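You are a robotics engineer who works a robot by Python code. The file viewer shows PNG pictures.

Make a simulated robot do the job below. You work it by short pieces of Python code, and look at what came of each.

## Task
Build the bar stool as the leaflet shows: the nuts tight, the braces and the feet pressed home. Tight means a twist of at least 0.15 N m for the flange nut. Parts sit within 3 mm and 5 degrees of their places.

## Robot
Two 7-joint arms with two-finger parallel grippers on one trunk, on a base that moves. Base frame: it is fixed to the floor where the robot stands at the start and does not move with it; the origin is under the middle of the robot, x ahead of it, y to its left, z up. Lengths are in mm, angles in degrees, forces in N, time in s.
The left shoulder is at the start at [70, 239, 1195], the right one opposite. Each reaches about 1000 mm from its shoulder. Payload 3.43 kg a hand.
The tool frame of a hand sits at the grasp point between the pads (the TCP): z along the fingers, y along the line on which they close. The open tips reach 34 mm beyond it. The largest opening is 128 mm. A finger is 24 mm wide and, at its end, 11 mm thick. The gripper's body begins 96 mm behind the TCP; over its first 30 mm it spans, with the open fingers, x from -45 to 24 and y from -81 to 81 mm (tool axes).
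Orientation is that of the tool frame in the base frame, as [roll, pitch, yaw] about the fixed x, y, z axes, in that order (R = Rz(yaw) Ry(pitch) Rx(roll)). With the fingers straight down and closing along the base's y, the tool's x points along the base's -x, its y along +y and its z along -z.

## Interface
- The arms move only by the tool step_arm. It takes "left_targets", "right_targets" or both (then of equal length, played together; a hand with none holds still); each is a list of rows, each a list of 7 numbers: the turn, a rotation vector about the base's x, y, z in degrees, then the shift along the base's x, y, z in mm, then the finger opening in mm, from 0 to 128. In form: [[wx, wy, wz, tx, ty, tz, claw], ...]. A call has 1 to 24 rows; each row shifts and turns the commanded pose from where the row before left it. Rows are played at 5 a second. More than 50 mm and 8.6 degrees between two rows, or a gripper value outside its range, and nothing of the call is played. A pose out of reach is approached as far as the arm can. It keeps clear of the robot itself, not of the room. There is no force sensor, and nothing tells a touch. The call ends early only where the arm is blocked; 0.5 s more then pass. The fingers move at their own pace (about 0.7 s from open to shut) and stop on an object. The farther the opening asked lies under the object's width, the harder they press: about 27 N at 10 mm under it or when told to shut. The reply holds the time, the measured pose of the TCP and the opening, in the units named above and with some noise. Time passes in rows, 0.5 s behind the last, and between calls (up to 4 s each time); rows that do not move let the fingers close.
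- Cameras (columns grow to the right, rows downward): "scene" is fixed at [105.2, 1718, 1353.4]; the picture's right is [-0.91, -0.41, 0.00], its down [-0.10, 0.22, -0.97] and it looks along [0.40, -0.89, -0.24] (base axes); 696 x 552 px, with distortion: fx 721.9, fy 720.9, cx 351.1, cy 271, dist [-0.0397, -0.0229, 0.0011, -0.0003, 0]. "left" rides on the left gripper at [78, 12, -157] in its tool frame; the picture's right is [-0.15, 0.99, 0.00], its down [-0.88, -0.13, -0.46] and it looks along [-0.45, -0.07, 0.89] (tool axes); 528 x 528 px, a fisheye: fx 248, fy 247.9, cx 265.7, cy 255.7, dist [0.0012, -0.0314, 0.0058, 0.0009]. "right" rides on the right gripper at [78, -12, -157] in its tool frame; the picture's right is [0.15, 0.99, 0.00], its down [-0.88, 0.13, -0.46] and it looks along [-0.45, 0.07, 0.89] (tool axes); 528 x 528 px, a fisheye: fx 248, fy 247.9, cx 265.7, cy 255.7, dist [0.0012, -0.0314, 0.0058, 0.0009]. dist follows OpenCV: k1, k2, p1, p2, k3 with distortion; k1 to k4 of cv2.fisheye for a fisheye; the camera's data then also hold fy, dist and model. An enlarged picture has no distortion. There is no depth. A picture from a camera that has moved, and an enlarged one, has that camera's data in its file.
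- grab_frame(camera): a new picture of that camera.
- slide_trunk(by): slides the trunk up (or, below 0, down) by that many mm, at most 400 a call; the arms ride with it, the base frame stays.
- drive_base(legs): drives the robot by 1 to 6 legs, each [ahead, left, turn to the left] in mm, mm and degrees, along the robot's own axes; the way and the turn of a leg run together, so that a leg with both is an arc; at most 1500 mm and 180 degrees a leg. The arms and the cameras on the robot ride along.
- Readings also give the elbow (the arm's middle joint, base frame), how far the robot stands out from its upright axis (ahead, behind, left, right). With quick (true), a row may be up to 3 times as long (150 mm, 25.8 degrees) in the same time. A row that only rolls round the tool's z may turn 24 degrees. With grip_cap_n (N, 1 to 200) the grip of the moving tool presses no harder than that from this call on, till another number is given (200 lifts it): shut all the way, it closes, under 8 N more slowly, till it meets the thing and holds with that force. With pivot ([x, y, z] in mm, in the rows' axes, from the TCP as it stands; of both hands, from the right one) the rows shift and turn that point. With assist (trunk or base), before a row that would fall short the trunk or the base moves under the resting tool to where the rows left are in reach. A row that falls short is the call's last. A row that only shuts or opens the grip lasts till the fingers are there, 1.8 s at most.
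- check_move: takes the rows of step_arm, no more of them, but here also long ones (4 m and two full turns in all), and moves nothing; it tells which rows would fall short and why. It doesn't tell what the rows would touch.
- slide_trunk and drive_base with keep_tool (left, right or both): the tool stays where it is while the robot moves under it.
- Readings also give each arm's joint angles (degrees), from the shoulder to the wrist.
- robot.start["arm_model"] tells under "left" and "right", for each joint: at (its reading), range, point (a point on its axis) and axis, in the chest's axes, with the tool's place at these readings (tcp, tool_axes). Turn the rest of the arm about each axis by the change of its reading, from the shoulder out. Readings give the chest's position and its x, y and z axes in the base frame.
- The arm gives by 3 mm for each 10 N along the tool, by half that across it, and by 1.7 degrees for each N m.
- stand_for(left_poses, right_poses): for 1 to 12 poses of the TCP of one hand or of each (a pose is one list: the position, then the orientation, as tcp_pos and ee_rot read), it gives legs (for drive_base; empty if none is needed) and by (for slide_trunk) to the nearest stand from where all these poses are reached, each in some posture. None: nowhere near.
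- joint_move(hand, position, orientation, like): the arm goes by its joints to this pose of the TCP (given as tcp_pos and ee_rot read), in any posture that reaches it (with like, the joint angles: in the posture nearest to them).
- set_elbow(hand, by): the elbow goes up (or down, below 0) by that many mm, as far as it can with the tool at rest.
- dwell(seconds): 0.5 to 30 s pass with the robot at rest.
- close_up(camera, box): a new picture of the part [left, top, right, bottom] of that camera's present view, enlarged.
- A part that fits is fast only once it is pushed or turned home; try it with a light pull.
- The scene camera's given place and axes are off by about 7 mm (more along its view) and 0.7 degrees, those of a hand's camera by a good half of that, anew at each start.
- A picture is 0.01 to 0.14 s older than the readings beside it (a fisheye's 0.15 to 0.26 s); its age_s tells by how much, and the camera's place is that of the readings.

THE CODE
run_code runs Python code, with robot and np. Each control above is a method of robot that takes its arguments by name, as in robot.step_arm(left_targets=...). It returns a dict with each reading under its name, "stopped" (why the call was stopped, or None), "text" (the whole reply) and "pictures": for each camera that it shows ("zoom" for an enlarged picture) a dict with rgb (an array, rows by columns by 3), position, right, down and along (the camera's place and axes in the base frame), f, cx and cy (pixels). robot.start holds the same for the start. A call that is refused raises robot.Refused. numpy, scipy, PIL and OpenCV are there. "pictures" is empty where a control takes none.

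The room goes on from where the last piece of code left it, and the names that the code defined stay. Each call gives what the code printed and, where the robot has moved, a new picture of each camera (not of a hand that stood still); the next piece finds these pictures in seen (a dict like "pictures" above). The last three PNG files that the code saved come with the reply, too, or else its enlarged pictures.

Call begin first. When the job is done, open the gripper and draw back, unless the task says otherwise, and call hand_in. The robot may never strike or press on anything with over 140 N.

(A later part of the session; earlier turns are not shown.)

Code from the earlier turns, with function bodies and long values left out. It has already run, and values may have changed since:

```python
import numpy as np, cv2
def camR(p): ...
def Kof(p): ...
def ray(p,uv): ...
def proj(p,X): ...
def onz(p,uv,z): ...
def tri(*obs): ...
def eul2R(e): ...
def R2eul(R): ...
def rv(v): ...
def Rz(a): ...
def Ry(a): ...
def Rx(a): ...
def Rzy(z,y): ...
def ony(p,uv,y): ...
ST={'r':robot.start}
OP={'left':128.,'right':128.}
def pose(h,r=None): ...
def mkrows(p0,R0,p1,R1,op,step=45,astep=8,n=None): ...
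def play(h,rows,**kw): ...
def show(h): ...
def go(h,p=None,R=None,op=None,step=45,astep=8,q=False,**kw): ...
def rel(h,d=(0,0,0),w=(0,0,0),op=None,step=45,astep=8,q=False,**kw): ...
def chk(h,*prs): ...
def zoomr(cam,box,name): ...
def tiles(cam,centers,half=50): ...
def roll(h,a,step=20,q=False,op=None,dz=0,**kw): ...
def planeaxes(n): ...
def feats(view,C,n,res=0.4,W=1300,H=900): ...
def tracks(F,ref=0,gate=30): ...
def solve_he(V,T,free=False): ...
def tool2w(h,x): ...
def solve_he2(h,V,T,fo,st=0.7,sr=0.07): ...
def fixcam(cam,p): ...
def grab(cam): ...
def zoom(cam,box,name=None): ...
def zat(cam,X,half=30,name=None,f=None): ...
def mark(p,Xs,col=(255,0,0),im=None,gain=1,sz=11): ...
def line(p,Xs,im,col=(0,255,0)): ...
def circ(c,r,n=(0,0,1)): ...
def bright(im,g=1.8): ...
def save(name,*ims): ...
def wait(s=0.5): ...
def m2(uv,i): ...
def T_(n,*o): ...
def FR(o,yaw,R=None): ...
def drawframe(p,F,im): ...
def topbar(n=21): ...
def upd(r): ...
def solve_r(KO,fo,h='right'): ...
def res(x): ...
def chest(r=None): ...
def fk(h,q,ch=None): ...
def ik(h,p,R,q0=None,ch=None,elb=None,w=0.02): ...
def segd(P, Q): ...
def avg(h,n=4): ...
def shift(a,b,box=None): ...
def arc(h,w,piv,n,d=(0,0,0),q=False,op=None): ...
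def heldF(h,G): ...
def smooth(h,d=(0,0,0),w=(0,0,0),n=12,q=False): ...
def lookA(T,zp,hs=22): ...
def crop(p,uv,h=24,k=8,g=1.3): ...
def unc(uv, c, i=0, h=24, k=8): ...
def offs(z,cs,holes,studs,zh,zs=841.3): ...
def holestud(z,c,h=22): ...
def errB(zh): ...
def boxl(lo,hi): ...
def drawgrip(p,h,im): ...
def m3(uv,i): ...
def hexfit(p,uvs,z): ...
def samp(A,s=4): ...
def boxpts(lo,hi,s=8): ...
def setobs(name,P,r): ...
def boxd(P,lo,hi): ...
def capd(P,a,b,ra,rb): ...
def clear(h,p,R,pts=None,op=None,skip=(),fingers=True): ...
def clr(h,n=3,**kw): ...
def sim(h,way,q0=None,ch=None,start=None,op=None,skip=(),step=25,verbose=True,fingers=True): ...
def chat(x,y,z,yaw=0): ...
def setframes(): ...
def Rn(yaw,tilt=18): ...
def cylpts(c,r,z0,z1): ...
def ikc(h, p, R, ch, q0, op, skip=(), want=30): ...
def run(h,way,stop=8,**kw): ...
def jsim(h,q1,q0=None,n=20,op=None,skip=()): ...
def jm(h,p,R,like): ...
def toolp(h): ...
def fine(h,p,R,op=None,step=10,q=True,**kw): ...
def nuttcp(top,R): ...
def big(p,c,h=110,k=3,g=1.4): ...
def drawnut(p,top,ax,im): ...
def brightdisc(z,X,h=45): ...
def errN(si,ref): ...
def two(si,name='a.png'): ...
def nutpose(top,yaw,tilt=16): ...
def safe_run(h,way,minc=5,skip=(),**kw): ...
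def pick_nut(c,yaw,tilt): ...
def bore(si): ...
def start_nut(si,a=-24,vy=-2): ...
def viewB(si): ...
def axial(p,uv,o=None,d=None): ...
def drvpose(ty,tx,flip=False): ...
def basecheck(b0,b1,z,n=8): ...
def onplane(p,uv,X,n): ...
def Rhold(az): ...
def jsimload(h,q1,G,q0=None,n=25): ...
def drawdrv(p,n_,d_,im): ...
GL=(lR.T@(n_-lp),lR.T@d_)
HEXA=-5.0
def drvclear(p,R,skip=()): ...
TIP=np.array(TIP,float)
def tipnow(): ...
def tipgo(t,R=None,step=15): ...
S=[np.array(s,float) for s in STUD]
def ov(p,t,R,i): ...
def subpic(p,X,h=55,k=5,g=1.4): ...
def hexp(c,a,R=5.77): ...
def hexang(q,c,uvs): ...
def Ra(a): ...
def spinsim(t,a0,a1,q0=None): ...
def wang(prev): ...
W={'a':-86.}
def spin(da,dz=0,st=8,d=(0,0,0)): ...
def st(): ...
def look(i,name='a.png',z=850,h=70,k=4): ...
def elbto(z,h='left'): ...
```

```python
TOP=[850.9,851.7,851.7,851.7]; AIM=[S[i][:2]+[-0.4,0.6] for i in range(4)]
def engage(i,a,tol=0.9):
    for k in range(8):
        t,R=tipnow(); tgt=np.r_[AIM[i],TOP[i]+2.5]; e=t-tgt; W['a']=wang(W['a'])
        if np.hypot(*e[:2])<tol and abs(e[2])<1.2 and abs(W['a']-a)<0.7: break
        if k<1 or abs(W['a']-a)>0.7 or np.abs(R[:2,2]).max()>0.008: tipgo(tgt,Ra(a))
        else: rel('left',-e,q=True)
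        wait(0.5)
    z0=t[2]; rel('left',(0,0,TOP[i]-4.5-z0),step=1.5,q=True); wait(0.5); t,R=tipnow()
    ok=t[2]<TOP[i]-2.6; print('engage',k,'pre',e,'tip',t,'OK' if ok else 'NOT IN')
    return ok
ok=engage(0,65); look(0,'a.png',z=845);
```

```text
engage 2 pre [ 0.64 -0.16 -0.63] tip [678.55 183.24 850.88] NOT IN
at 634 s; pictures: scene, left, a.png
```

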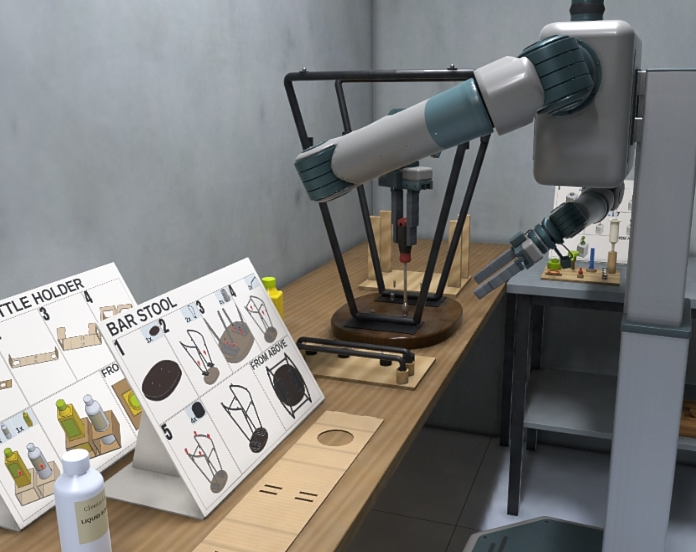

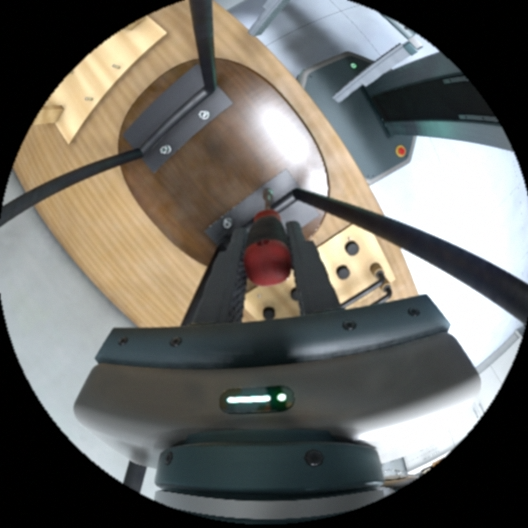

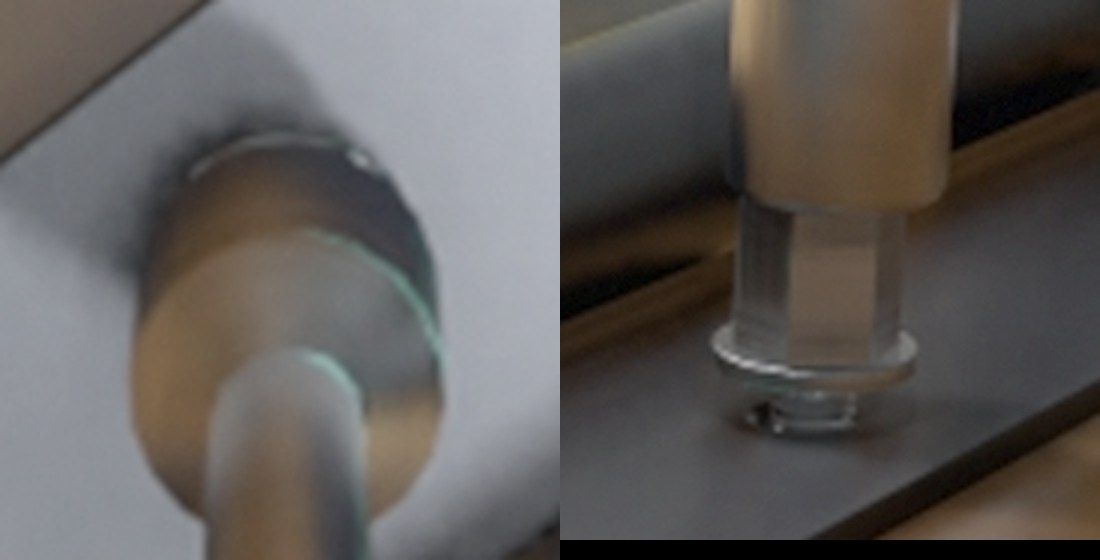

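```python
def wiggle(d=(0,0,0),amp=7,rad=0.0,n=8):
    # rotation back and forth while the tip circles
    rows=[];prev=np.zeros(3);pa=0
    for i in range(1,n+1):
        s=i/n; ang=0 if i==n else amp*(1 if i%2 else -1)*0.55
        p=np.array(d,float)*min(1,3*s)+(0 if i==n else rad)*np.array([np.cos(2*np.pi*i/(n-1)),np.sin(2*np.pi*i/(n-1)),0])
        rows.append([0,0,ang-pa]+list(p-prev)+[OP['left']]); prev=p; pa=ang
    return play('left',rows)
wiggle((0,1.6,1.5),amp=7,rad=0); wait(0.5); st(); look(0,'a.png',z=845);
```

```text
tip [678.07 182.92 850.3 ] a 65.10 tilt [-0.41 -0.39] op 32.1 q [  66.   13.  -80.  118.   71. -103.  166.] elb 1219.9 [(46.4, 'body', 'Atube')]
at 636 s; pictures: scene, a.png
```

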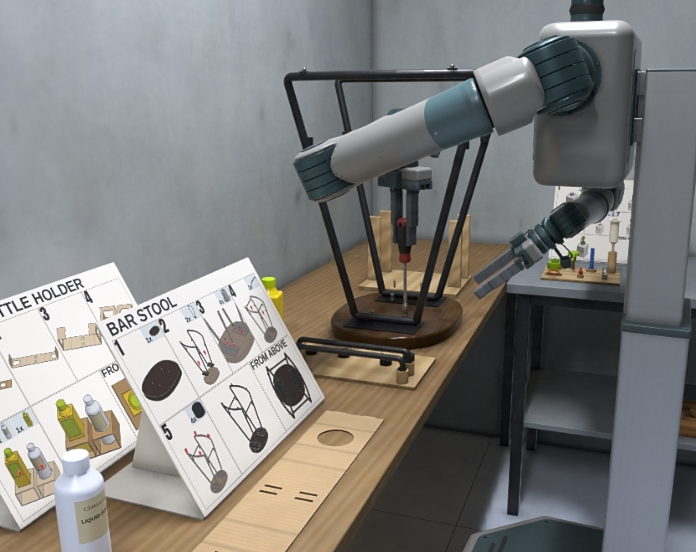

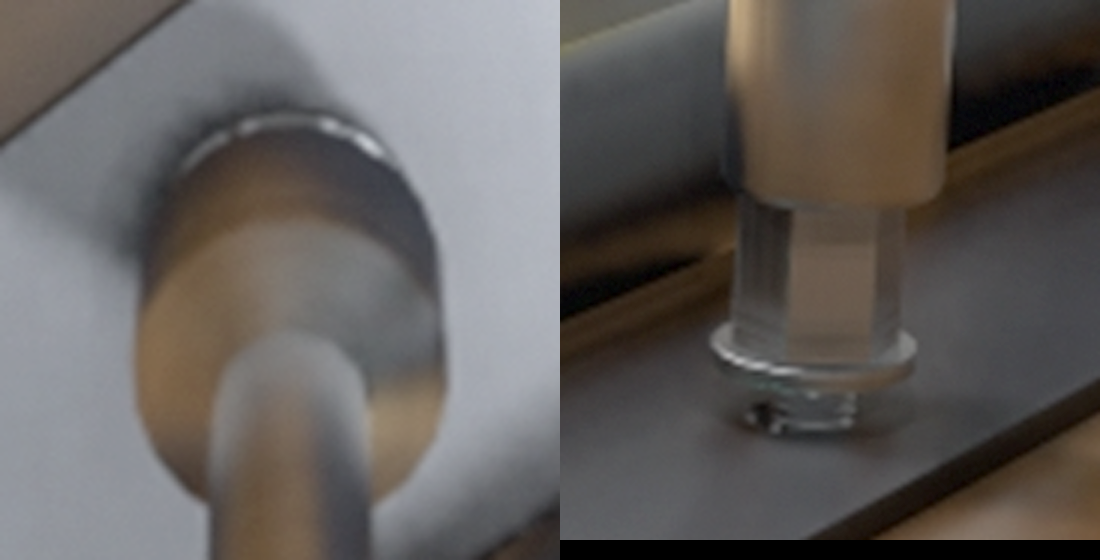

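```python
AIM=[S[i][:2]+[-0.3,1.5] for i in range(4)]
def engage(i,a,tol=0.8,tries=5):
    for n in range(tries):
        t,R=tipnow()
        if t[2]<TOP[i]+0.8: rel('left',(0,0,6.0 if n else TOP[i]+5-t[2]),step=3,q=True); wait(0.5)
        for k in range(8):
            t,R=tipnow(); tgt=np.r_[AIM[i],TOP[i]+2.2]; e=t-tgt; W['a']=wang(W['a'])
            if np.hypot(*e[:2])<tol and abs(e[2])<1.2 and abs(W['a']-a)<0.7: break
            if abs(W['a']-a)>0.7 or np.abs(R[:2,2]).max()>0.008: tipgo(tgt,Ra(a))
            else: rel('left',-e,q=True)
            wait(0.5)
        z0=t[2]; rel('left',(0,0,TOP[i]-4.0-z0),step=1.5,q=True); wait(0.5); t,R=tipnow()
        ok=t[2]<TOP[i]-2.2; print(' engage',n,k,'pre',e,'tip',t-np.r_[S[i][:2],TOP[i]],'OK' if ok else 'NOT IN')
        if ok: return True
    return False
ok=engage(0,65); look(0,'a.png',z=845);
```

```text
engage 0 0 pre [ 0.16 -0.14 -0.15] tip [-0.34  1.78 -0.03] NOT IN
 engage 1 0 pre [0.24 0.37 0.03] tip [-0.57  1.41 -0.58] NOT IN
 engage 2 7 pre [-0.66 -1.24 -1.33] tip [0.29 1.48 0.  ] NOT IN
 engage 3 2 pre [ 0.34 -0.02  0.02] tip [-0.16  0.05  0.19] NOT IN
 engage 4 0 pre [ 0.67 -0.34 -0.47] tip [ 0.1   0.95 -3.51] OK
at 664 s; pictures: scene, left, a.png
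```

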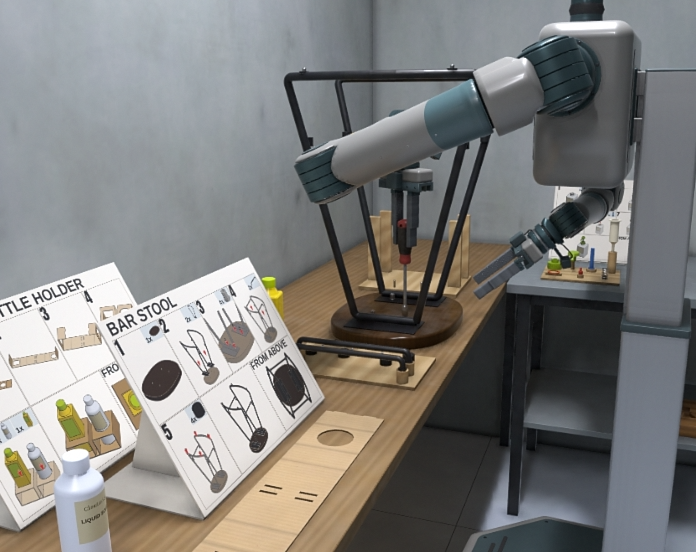

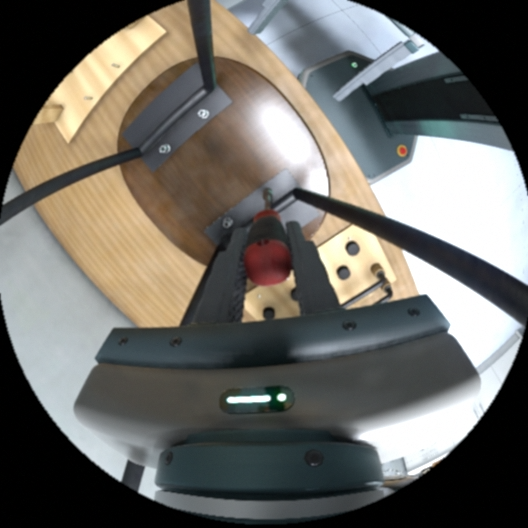

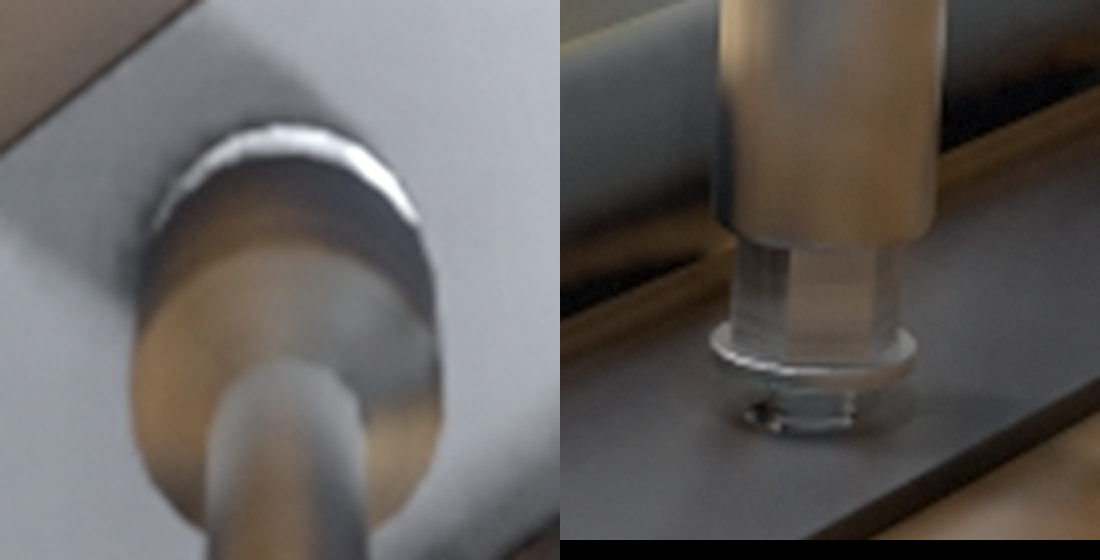

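```python
AIM=[S[i][:2]+[-0.3,0.75] for i in range(4)]
def sink(i,depth=8):
    t,R=tipnow(); rel('left',(0,0,TOP[i]-depth-t[2]),step=2,q=True)
def stroke(i,total=300,e0=1170,e1=1225):
    elbto(e0); spin(-total/2,dz=-total/720); 
    if ST['r']['left_elbow'][2]>e1+15: elbto(e1)
    a=W['a']; spin(-total/2,dz=-total/720); TOP[i]-=total/360; wait(0.5); st()
def rewind(i,a):
    elbto(1250); t,R=tipnow(); rel('left',(0,0,TOP[i]+6-t[2]),step=4,q=True); wait(0.5); t,R=tipnow()
    assert t[2]>TOP[i]+3
    da=a-W['a']; spin(da/2); spin(da/2); wait(0.5); W['a']=wang(W['a'])
def search(dz0,n=22,r0=0.7,r1=2.4,ph=0):
    rows=[];prev=np.zeros(3);pa=0
    for j in range(1,n+1):
        s=j/n; r=r0+(r1-r0)*s; an=ph+j*2*np.pi/6; p=np.array([r*np.cos(an),r*np.sin(an),dz0-3.5*s]); ang=3*np.sin(j*2*np.pi/4.4)
        rows.append([0,0,ang-pa]+list(p-prev)+[OP['left']]); prev=p; pa=ang
    p=np.array([0,0,dz0-4.5]); rows.append([0,0,-pa]+list(p-prev)+[OP['left']]); rows.append([0,0,0,0,0,-1,OP['left']])
    return play('left',rows)
def engage(i,a,tol=1.0,tries=5):
    for n in range(tries):
        t,R=tipnow()
        if t[2]<TOP[i]+0.8: rel('left',(0,0,6.5 if n else TOP[i]+5-t[2]),step=3,q=True); wait(0.5)
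        for k in range(6):
            t,R=tipnow(); tgt=np.r_[AIM[i],TOP[i]+2.2]; e=t-tgt; W['a']=wang(W['a'])
            if np.hypot(*e[:2])<tol and abs(e[2])<1.5 and abs(W['a']-a)<0.7: break
            if abs(W['a']-a)>0.7 or np.abs(R[:2,2]).max()>0.008: tipgo(tgt,Ra(a))
            else: rel('left',-e,q=True)
            wait(0.5)
        t,R=tipnow(); search(TOP[i]+1.0-t[2],ph=n*2.); wait(0.5); t,R=tipnow()
        ok=t[2]<TOP[i]-2.4; print(' engage',n,k,'pre',e,'tip',t-np.r_[S[i][:2],TOP[i]],'OK' if ok else 'NOT IN')
        if ok: return True
    return False
sink(0); stroke(0); look(0,'a.png',z=845)
rewind(0,65); ok=engage(0,65); look(0,'b.png',z=845);
```

```text
tip [678.7  185.82 842.68] a -234.60 tilt [ 0.17 -0.03] op 31.9 q [  81.   13.  -98.  119.   77.  -85. -128.] elb 1320.6 [(43.7, 'fore', 'Atube')]
 engage 0 3 pre [-0.46  0.75 -0.19] tip [0.78 1.76 0.16] NOT IN
 engage 1 0 pre [ 0.45  0.44 -0.41] tip [-0.74  1.86  0.24] NOT IN
 engage 2 2 pre [-0.02  0.65  1.37] tip [ 0.68  0.09 -0.06] NOT IN
 engage 3 2 pre [0.38 0.35 0.29] tip [-0.79  0.62 -0.42] NOT IN
 engage 4 5 pre [ 0.04 -0.51 -0.2 ] tip [-1.55  0.59 -0.06] NOT IN
at 737 s; pictures: scene, a.png, b.png
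```

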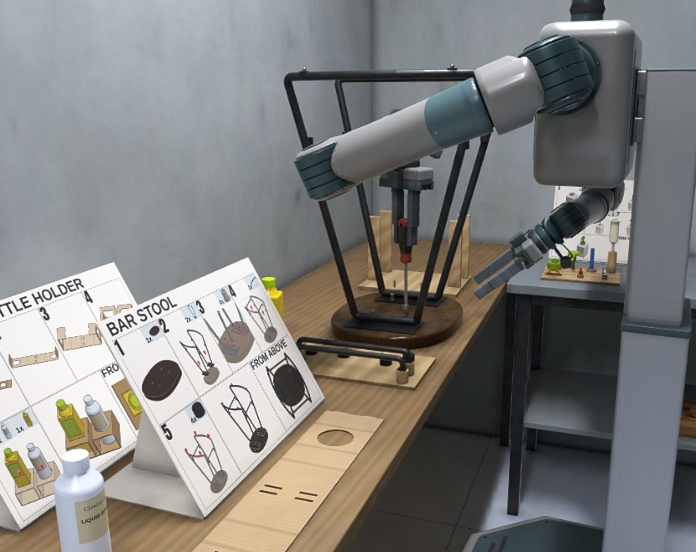

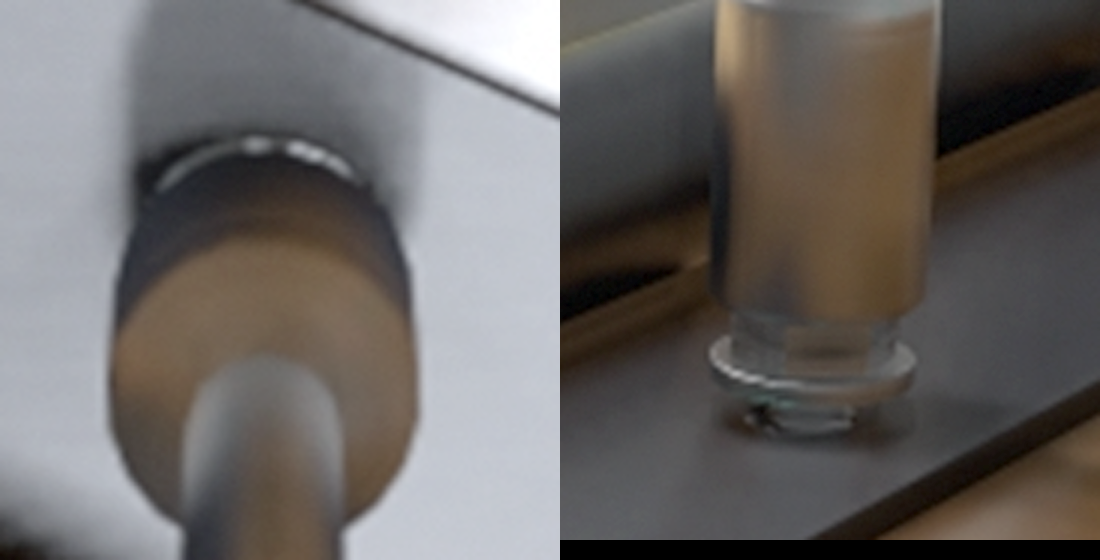

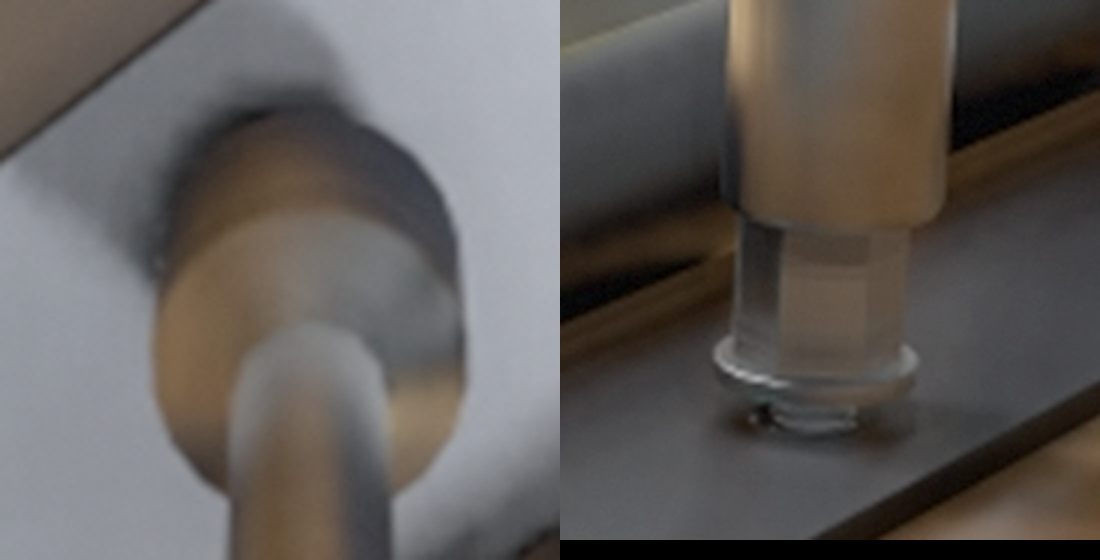

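```python
rel('left',(0,0,14),step=4,q=True); wait(0.5); st()
fr=grab('right'); fs=grab('scene')
def boxat(f,X,half): uv=proj(f,X); return [uv[0]-half,uv[1]-half,uv[0]+half,uv[1]+half]
BRt=boxat(fr,[S[0][0],S[0][1],860],33); BSc=boxat(fs,[S[0][0],S[0][1],870],44)
zr0=zoom('right',BRt); zs0=zoom('scene',BSc); t,R=tipnow()
save('a.png',mark(zr0,[t,t+[0,0,20]]),mark(zs0,[t,t+[0,0,20]]))
print(zr0['rgb'].shape,zs0['rgb'].shape,proj(zr0,[t,t+[0,0,20]]),proj(zs0,[t,t+[0,0,20]]))
```

```text
tip [678.74 183.44 860.16] a 65.10 tilt [-0.12  0.19] op 31.3 q [  67.   12.  -80.  118.   72. -104.  167.] elb 1228.8 [(48.6, 'body', 'Atube')]
(528, 528, 3) (549, 696, 3) [[256.36 264.24]
 [250.83 359.44]] [[347.23 298.93]
 [347.61 248.03]]
at 738 s; pictures: scene, left, a.png
```

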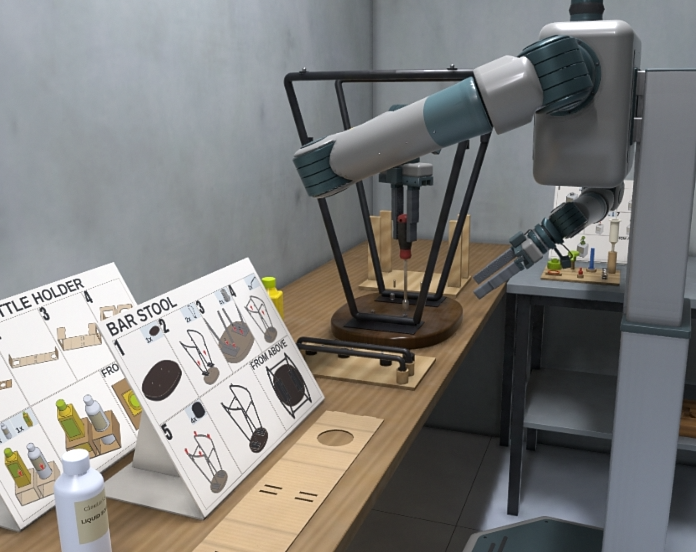

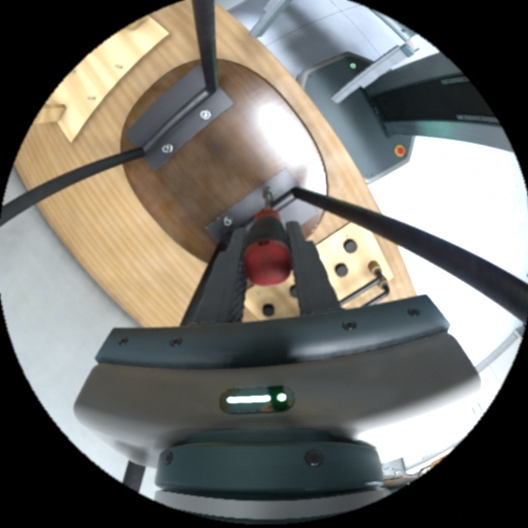

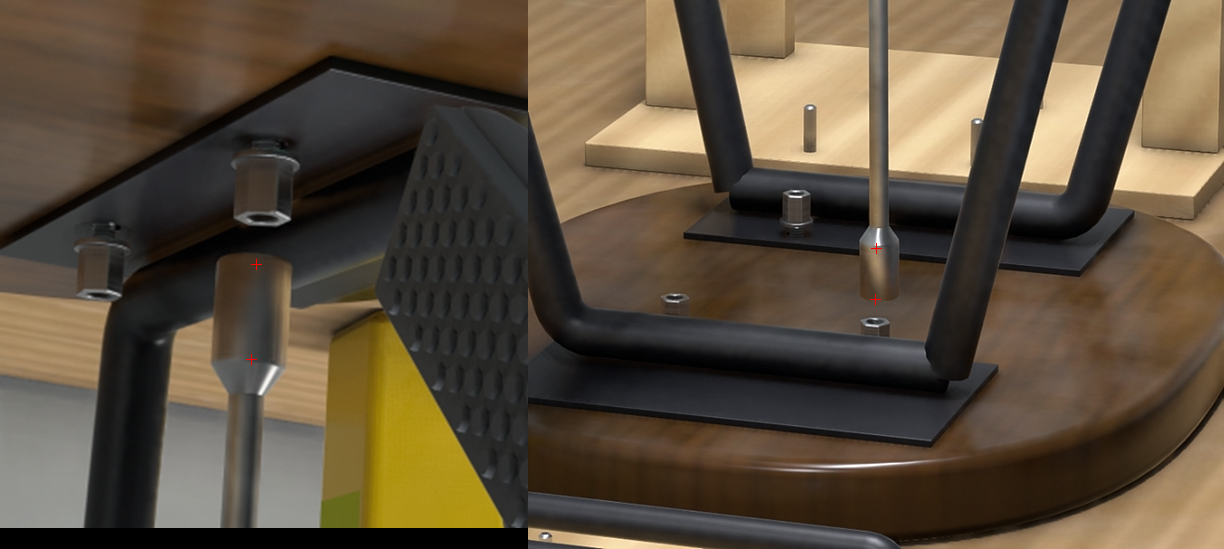

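```python
fl=grab('left'); p,R=fl['tool']; print(GL,HEXA,TIP)
n_=p+R@GL[0]; d_=R@GL[1]
z1=zat('left',p+R@TIP,33,f=fl); z2=zat('left',p+R@[0,0,30],70,f=fl)
def dd(z): 
    p,R=z['tool']; return drawdrv(z,p+R@GL[0],R@GL[1],bright(z['rgb'],1.5))
save('a.png',dd(z1),dd(z2)); save('b.png',bright(z1['rgb'],1.5),bright(z2['rgb'],1.5))
z3=zat('scene',p+R@[0,0,50],60); save('c.png',drawdrv(z3,n_,d_,bright(z3['rgb'],1.3)))
```

```text
(array([-0.75,  0.59, 79.6 ]), array([-0., -0.,  1.])) -5.0 [  1.4    0.85 205.  ]
at 738 s; pictures: a.png, b.png, c.png
```

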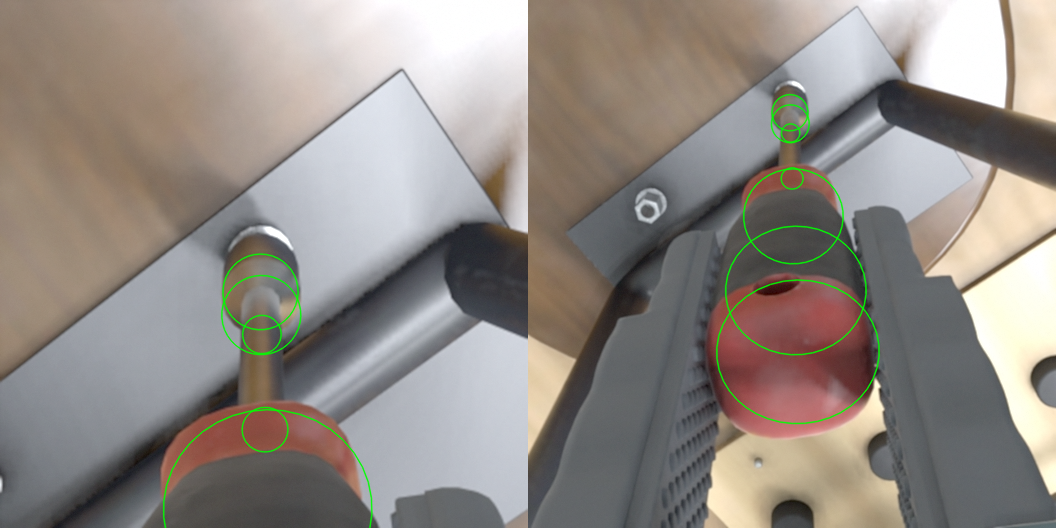

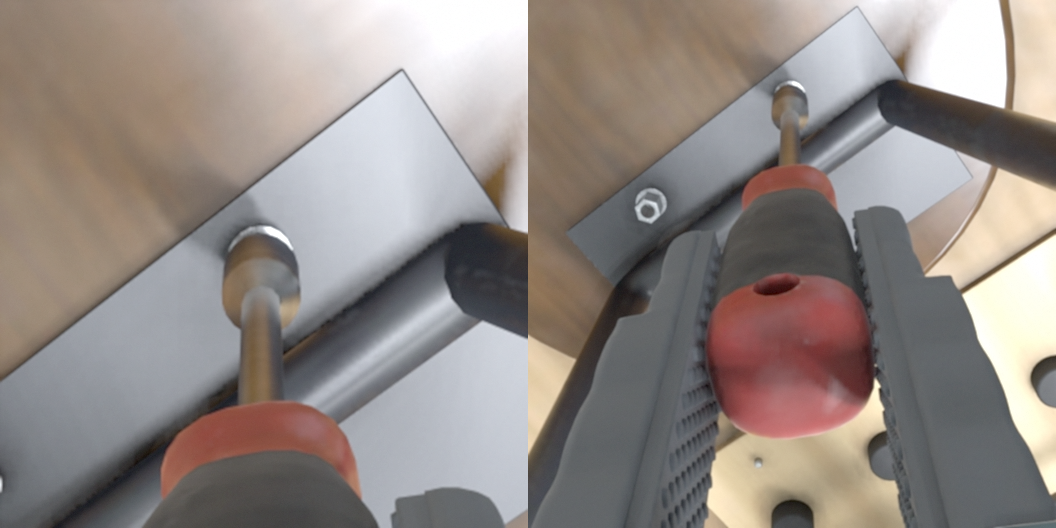

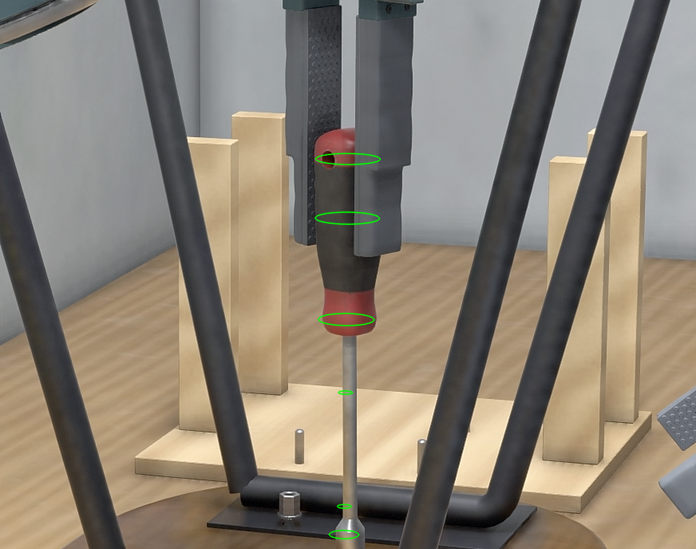

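```python
def view3(X,name='a.png',ov=None):
    out=[]
    for cam,half,h,k in [('left',33,60,4),('right',33,80,3),('scene',44,40,6)]:
        z=zat(cam,X,half); q=subpic(z,X,h,k); out.append(q)
    ims=[q['rgb'].copy() for q in out]
    if ov: 
        for q,im in zip(out,ims): ov(q,im)
    save(name,*ims); return out
t,R=tipnow()
def ov(q,im):
    if 'tool' in q and np.linalg.norm(q['tool'][0]-pose('left')[0])<10: p,R_=q['tool']; t_=p+R_@TIP
    else: t_,R_=t,R
    line(q,circ(t_,7.5,R_[:,2]),im); line(q,circ(t_-R_[:,2]*18,7.5,R_[:,2]),im,(0,255,255))
V=view3(t+[0,0,2],'a.png',ov)
```

```text
at 738 s; pictures: a.png
```

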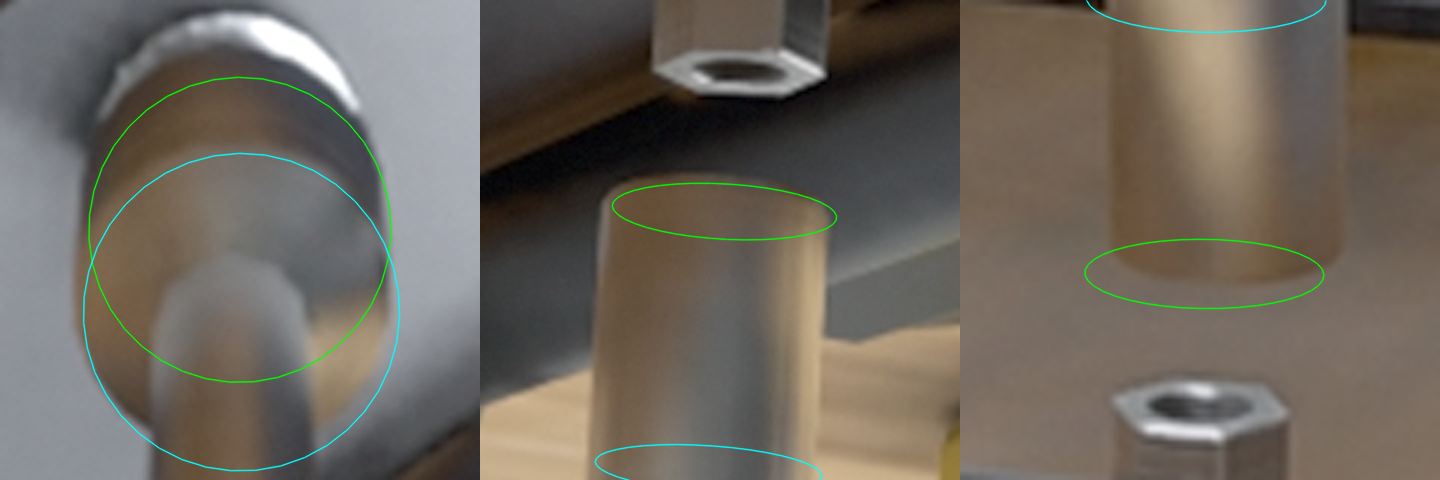

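```python
from scipy.ndimage import map_coordinates, gaussian_filter1d
TIP=np.array([2.75,0.45,205.0])
def strip(p,C,zlo,zhi,half=12):
    v=np.array(C[:2])-p['position'][:2]; v/=np.linalg.norm(v); e=np.array([v[1],-v[0]])
    s=np.arange(-half,half+.01,0.1); zz=np.arange(zlo,zhi,0.3)
    X=np.array([[C[0]+e[0]*a,C[1]+e[1]*a,z] for z in zz for a in s]); uv=proj(p,X)
    im=np.sqrt(p['rgb'].astype(float)); I=np.stack([map_coordinates(im[...,c],[uv[:,1],uv[:,0]],order=1) for c in range(3)],-1).reshape(len(zz),len(s),3)
    return s,e,I
def edges(p,C,zlo,zhi,w0,w1,rng=3.5):
    s,e,I=strip(p,C,zlo,zhi); G=np.linalg.norm(gaussian_filter1d(gaussian_filter1d(I,1.5,axis=0),1.5,axis=1,order=1),axis=2); g=np.sqrt(G).mean(0)
    best=(-1,)
    for c in np.arange(-rng,rng,0.05):
        for w in np.arange(w0,w1+.01,0.1):
            sc=np.interp(c-w/2,s,g)*np.interp(c+w/2,s,g)
            if sc>best[0]: best=(sc,c,w)
    return best[1],best[2],e,I
NC={}
def offs(i,dbg=None):
    t,R=tipnow(); A=[];b=[];ims=[];info=[]
    for cam,half in [('right',33),('scene',44)]:
        z=zat(cam,[S[i][0],S[i][1],852],half)
        c1,w1,e,I1=edges(z,S[i],t[2]+3,t[2]+12,14.7,15.2,rng=4.4)
        if cam=='right': c0,w0,e,I0=edges(z,S[i],TOP[i]-8,TOP[i]-3,9.9,11.6,rng=2)
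        else:
            if i not in NC: NC[i]=edges(z,S[i],TOP[i]-3,TOP[i]-0.3,9.9,11.6,rng=2)
            c0,w0,e,I0=NC[i]
        A.append(e); b.append(c1-c0); info+=[c1,w1,c0,w0]
        if dbg is not None:
            for I,c,w in [(I1,c1,w1),(I0,c0,w0)]:
                im=np.clip(I[::-1]*20,0,255).astype(np.uint8); im=cv2.resize(im,None,fx=2,fy=3)
                for x in (c-w/2,c+w/2): im[::4,int((x+12)*20+.5)]=(255,0,0)
                dbg.append(im)
    return np.linalg.solve(np.array(A),np.array(b)),t,np.array(info)
dbg=[]
for d in [(0,0,0),(0,0,0),(0,0,0),(0,0,-1),(0,0,-1),(0,0,-1),(0,0,1),(1,0,0),(0,1,0),(0,0,0)]:
    rel('left',d,q=True); wait(0.5); o,t,info=offs(0,dbg); print(d,'vis',o,'read',t-S[0],info)
save('a.png',np.vstack(dbg[:12]),np.vstack(dbg[12:24]))
```

```text
(0, 0, 0) vis [-0.89 -2.09] read [-0.4  -1.26 18.77] [ 0.5  15.2  -0.8  11.6   1.6  14.8   0.05 10.9 ]
(0, 0, 0) vis [-0.92 -1.99] read [-0.36 -1.19 18.72] [ 0.4  15.2  -0.8  11.6   1.6  14.8   0.05 10.9 ]
(0, 0, 0) vis [-0.94 -1.94] read [-0.41 -1.24 18.72] [ 0.4  15.2  -0.75 11.6   1.6  14.8   0.05 10.9 ]
(0, 0, -1) vis [-1.52 -2.25] read [-1.53 -1.02 17.17] [ 0.3  15.2  -0.8  11.6   2.25 14.7   0.05 10.9 ]
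(0, 0, -1) vis [-1.38 -1.45] read [-0.74 -0.42 15.76] [-0.2  15.2  -0.7  11.6   1.85 14.7   0.05 10.9 ]
(0, 0, -1) vis [-2.04 -1.98] read [-2.15 -1.24 15.3 ] [-0.2  15.2  -0.8  11.6   2.65 14.7   0.05 10.9 ]
(0, 0, 1) vis [-2.23 -2.34] read [-1.98 -1.3  15.84] [-0.   15.2  -0.8  11.6   2.95 14.7   0.05 10.9 ]
(1, 0, 0) vis [-1.11 -1.63] read [ 0.37 -1.04 15.32] [ 0.1  15.2  -0.7  11.6   1.65 14.7   0.05 10.9 ]
(0, 1, 0) vis [-0.85 -0.88] read [-0.88  0.03 15.27] [-0.4  15.2  -0.7  11.6   1.15 14.7   0.05 10.9 ]
(0, 0, 0) vis [-0.81 -0.98] read [-0.83  0.03 15.27] [-0.4  15.2  -0.8  11.6   1.15 14.7   0.05 10.9 ]
at 748 s; pictures: scene, a.png
```

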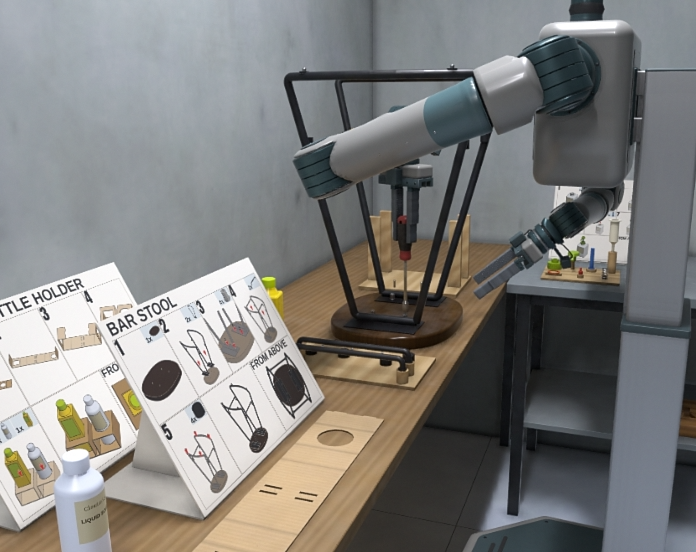

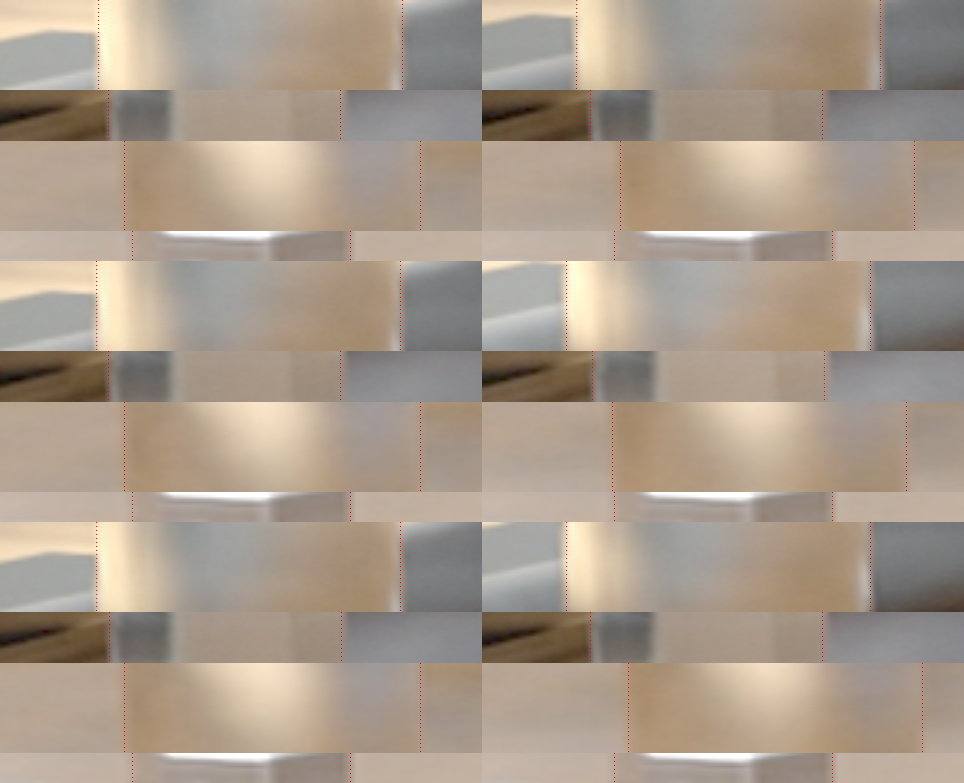

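```python
def nutangle(i,show=None):
    z=zat('right',[S[i][0],S[i][1],846],33); c0,w0,e,I=edges(z,S[i],TOP[i]-8,TOP[i]-3,9.9,11.6,rng=2); s=np.arange(-12,12.01,0.1)
    g=np.linalg.norm(gaussian_filter1d(I.mean(0),1.5,axis=0,order=1),axis=1)**0.5
    v=z['position'][:2]-S[i][:2]; vd=np.degrees(np.arctan2(v[1],v[0])); best=[]
    for m in np.arange(-30,30,0.5):
        x=5.77*np.sin(np.radians(m+np.array([-90,-30,30,90]))); sil=np.abs(x).max(); xs=[-sil,sil,x[1],x[2]]
        best.append((max(np.interp(np.array(xs)+c0+d,s,g).sum() for d in (-.1,0,.1)),m))
    m=max(best)[1]; return (vd+m+30)%60,m,w0
def hover(i,a,hz=1.1,tol=0.28,n=14):
    t,R=tipnow(); W['a']=wang(W['a'])
    if t[2]<TOP[i]+0.3: rel('left',(0,0,6.5),step=7,q=True); wait(0.5); t,R=tipnow()
    for k in range(3):
        if abs(W['a']-a)<0.6 and np.abs(R[:2,2]).max()<0.008 and np.hypot(*(t[:2]-S[i][:2]))<3.2 and t[2]<TOP[i]+5: break
        tipgo(np.r_[AIM[i],TOP[i]+3],Ra(a)); wait(0.5); t,R=tipnow(); W['a']=wang(W['a'])
    zs=[]; cz=0; es=[]; cx=np.zeros(2)
    for k in range(n):
        o,t,info=offs(i); zs.append(t[2]-cz); zest=np.mean(zs)+cz-TOP[i]; es.append(o-cx)
        if np.hypot(*o)<tol and abs(zest-hz)<0.5: return True,k,o
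        d=np.r_[-(np.mean(es[-4:],0)+cx),hz-zest]
        if np.linalg.norm(d)<0.3: d[2]+=0.3*(1 if k%2 else -1)
        rel('left',d,q=True); wait(0.5); cz+=d[2]; cx=cx+d[:2]
    return False,k,o
def engage(i,a,tries=3):
    for n in range(tries):
        okh,k,o=hover(i,a,hz=1.3)
        rel('left',(0,0,-5.5),step=6,q=True); wait(0.5); o2,t,info=offs2(i)
        ok=t[2]<TOP[i]-2.2; print(' engage',n,okh,k,'pre',o,'post',o2,'tip',t-np.r_[S[i][:2],TOP[i]],'a %.1f'%W['a'],'OK' if ok else 'NOT IN')
        if ok: return True
    return False
def offs2(i):
    return offs(i)
print(nutangle(0)); AIM=[S[i][:2]+[0,0.8] for i in range(4)]
ok=engage(0,59,tries=1); look(0,'a.png',z=845); st()
```

```text
(np.float64(4.468092384075419), np.float64(2.5), np.float64(11.599999999999994))
 engage 0 True 1 pre [0.05 0.15] post [ 0.33 -0.03] tip [-0.48  1.41 -3.58] a 58.9 OK
tip [678.43 184.71 846.48] a 58.90 tilt [-0.36 -0.06] op 31.3 q [  67.   13.  -82.  118.   71. -103.  160.] elb 1224.9 [(42.7, 'body', 'Atube')]
at 751 s; pictures: scene, left, a.png
```

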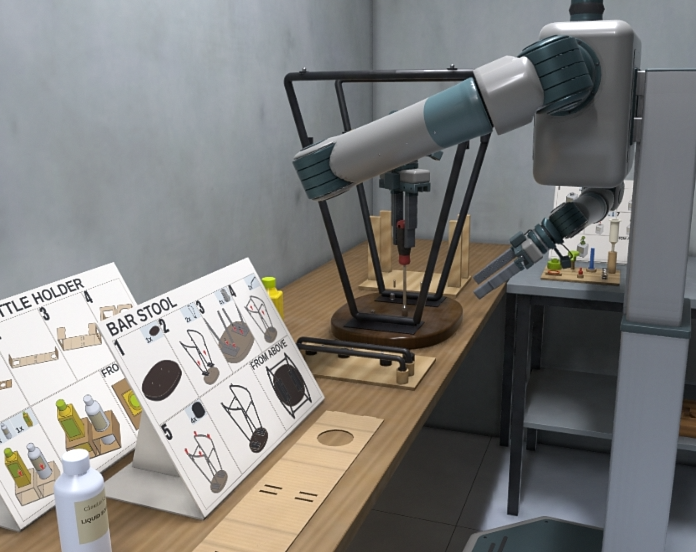

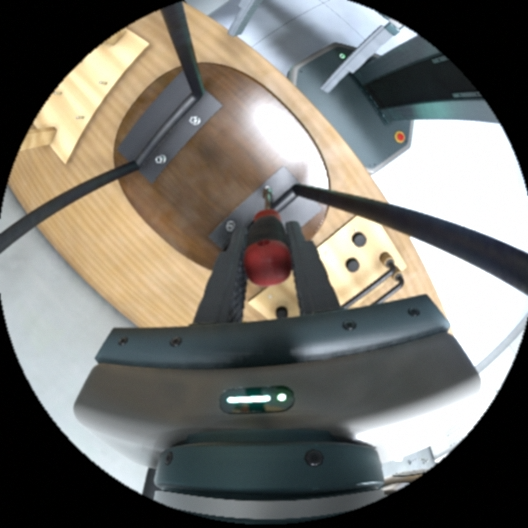

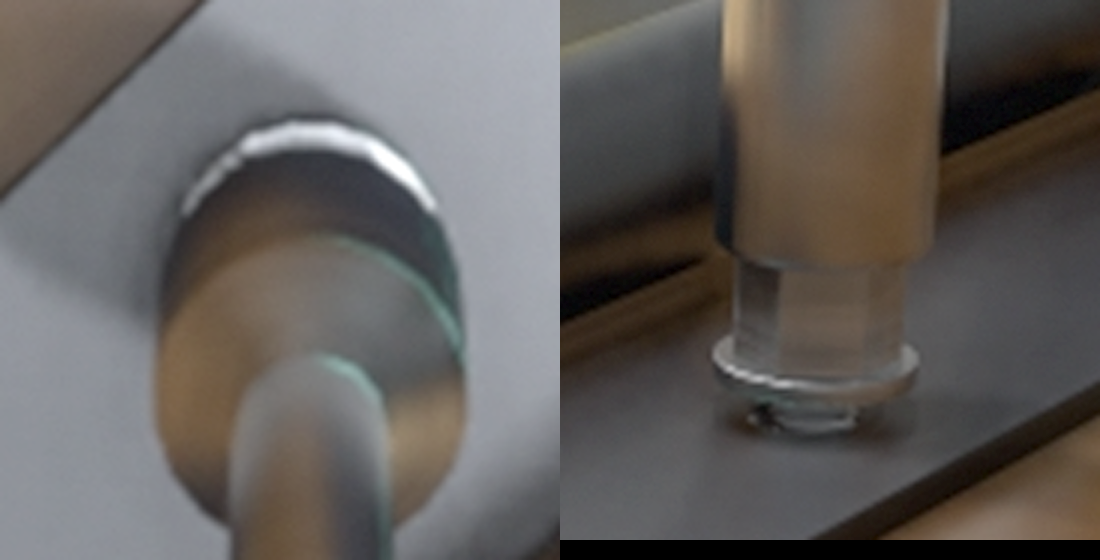

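```python
sink(0); stroke(0,296); print(nutangle(0))
rewind(0,64); na=nutangle(0); print(na,W['a'])
def nutview(i,name='a.png',cams=('right',)):
    ims=[]
    for cam in cams:
        z=zat(cam,[S[i][0],S[i][1],842],33 if cam!='scene' else 44); q=subpic(z,[S[i][0],S[i][1],841],60 if cam!='scene' else 30,4 if cam!='scene' else 8); 
        im=q['rgb'].copy(); im2=im.copy(); line(q,circ([S[i][0],S[i][1],835],7),im2); line(q,hexp([S[i][0],S[i][1],TOP[i]],nutangle(i)[0]),im2,(255,0,0))
        ims+=[im[::-1,::-1],im2[::-1,::-1]] if cam=='right' else [im,im2]
    save(name,*ims)
nutview(0); print(TOP)
```

```text
tip [679.67 183.36 840.75] a -237.30 tilt [-0.26 -0.87] op 31.4 q [  80.   14.  -98.  119.   77.  -85. -132.] elb 1314.0 [(47.4, 'fore', 'Atube')]
(np.float64(31.986920417484413), np.float64(-30.0), np.float64(9.9))
(np.float64(7.468056928933521), np.float64(5.5), np.float64(11.599999999999994)) 64.0000872665069
[849.2444444444444, 851.7, 851.7, 851.7]
at 777 s; pictures: scene, left, a.png
```

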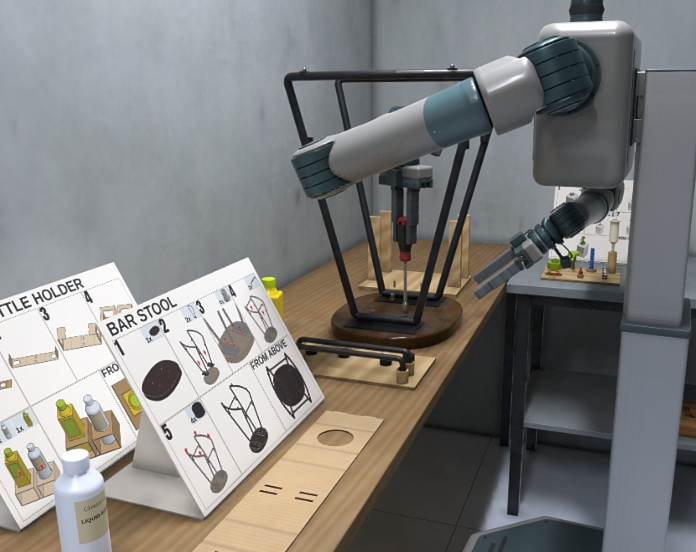

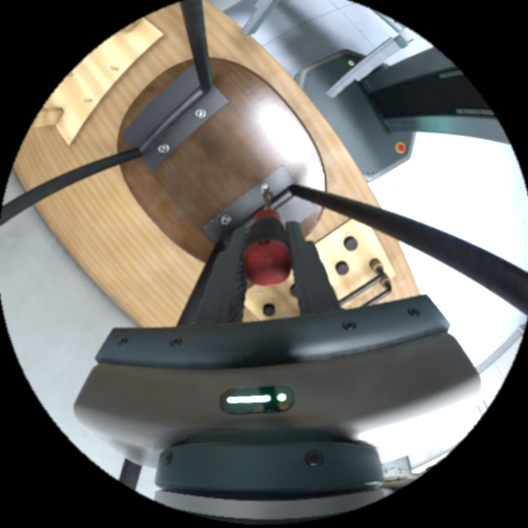

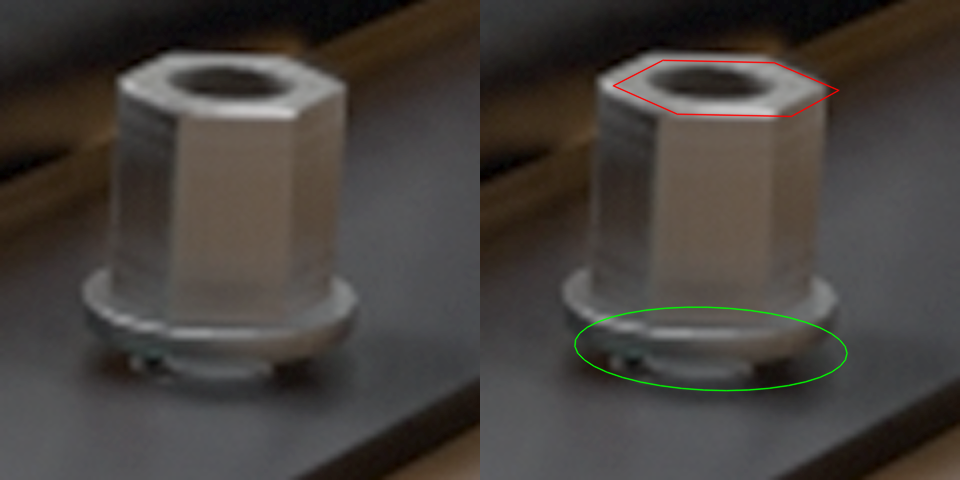

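```python
def astart(i):
    na=nutangle(i)[0]; a=(na-5.2)%60
    return a+60 if a<=6 else a
def creep(i,total,stp=24,e1=1260,verbose=True):
    a0=W['a']; op0=ST['r']['left_opening']; done=0; log=[]
    while done<total-0.5:
        d=min(stp,total-done)
        if ST['r']['left_elbow'][2]>e1+40: elbto(e1-40)
        spin(-d,dz=-d/360); done+=d; TOP[i]-=d/360; lag=W['a']-(a0-done); op=ST['r']['left_opening']; log.append((round(done),round(lag,1),op))
        if lag>0.55 or op>op0+0.35: print(log); print('RESISTANCE'); return True
    if verbose: print(log)
    return False
a=astart(0); print(a); ok=engage(0,a)
if ok:
    sink(0); elbto(1170); spin(-150,dz=-0.4); TOP[0]-=150/360; st(); res=creep(0,150); wait(0.5); st(); look(0,'a.png',z=843)
```

```text
62.26805692893352
 engage 0 True 3 pre [-0.16  0.14] post [0.31 0.02] tip [ 1.31 -0.01 -4.81] a 62.7 OK
tip [677.8  183.56 840.9 ] a -87.10 tilt [ 0.22 -0.18] op 31.4 q [ 80.  13. -97. 118.  76. -86.  20.] elb 1311.2 [(36.9, 'body', 'Atube')]
[(24, np.float64(-0.2), 31.4), (48, np.float64(0.1), 31.4), (72, np.float64(-0.1), 31.4), (96, np.float64(0.1), 31.4), (120, np.float64(0.1), 31.4), (144, np.float64(-0.0), 31.4), (150, np.float64(0.1), 31.4)]
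tip [678.7  183.9  841.56] a -237.00 tilt [0.12 0.16] op 31.4 q [  72.   13.  -89.  118.   73.  -96. -133.] elb 1260.4 [(47.0, 'bump', 'Atube')]
at 800 s; pictures: scene, left, a.png
```

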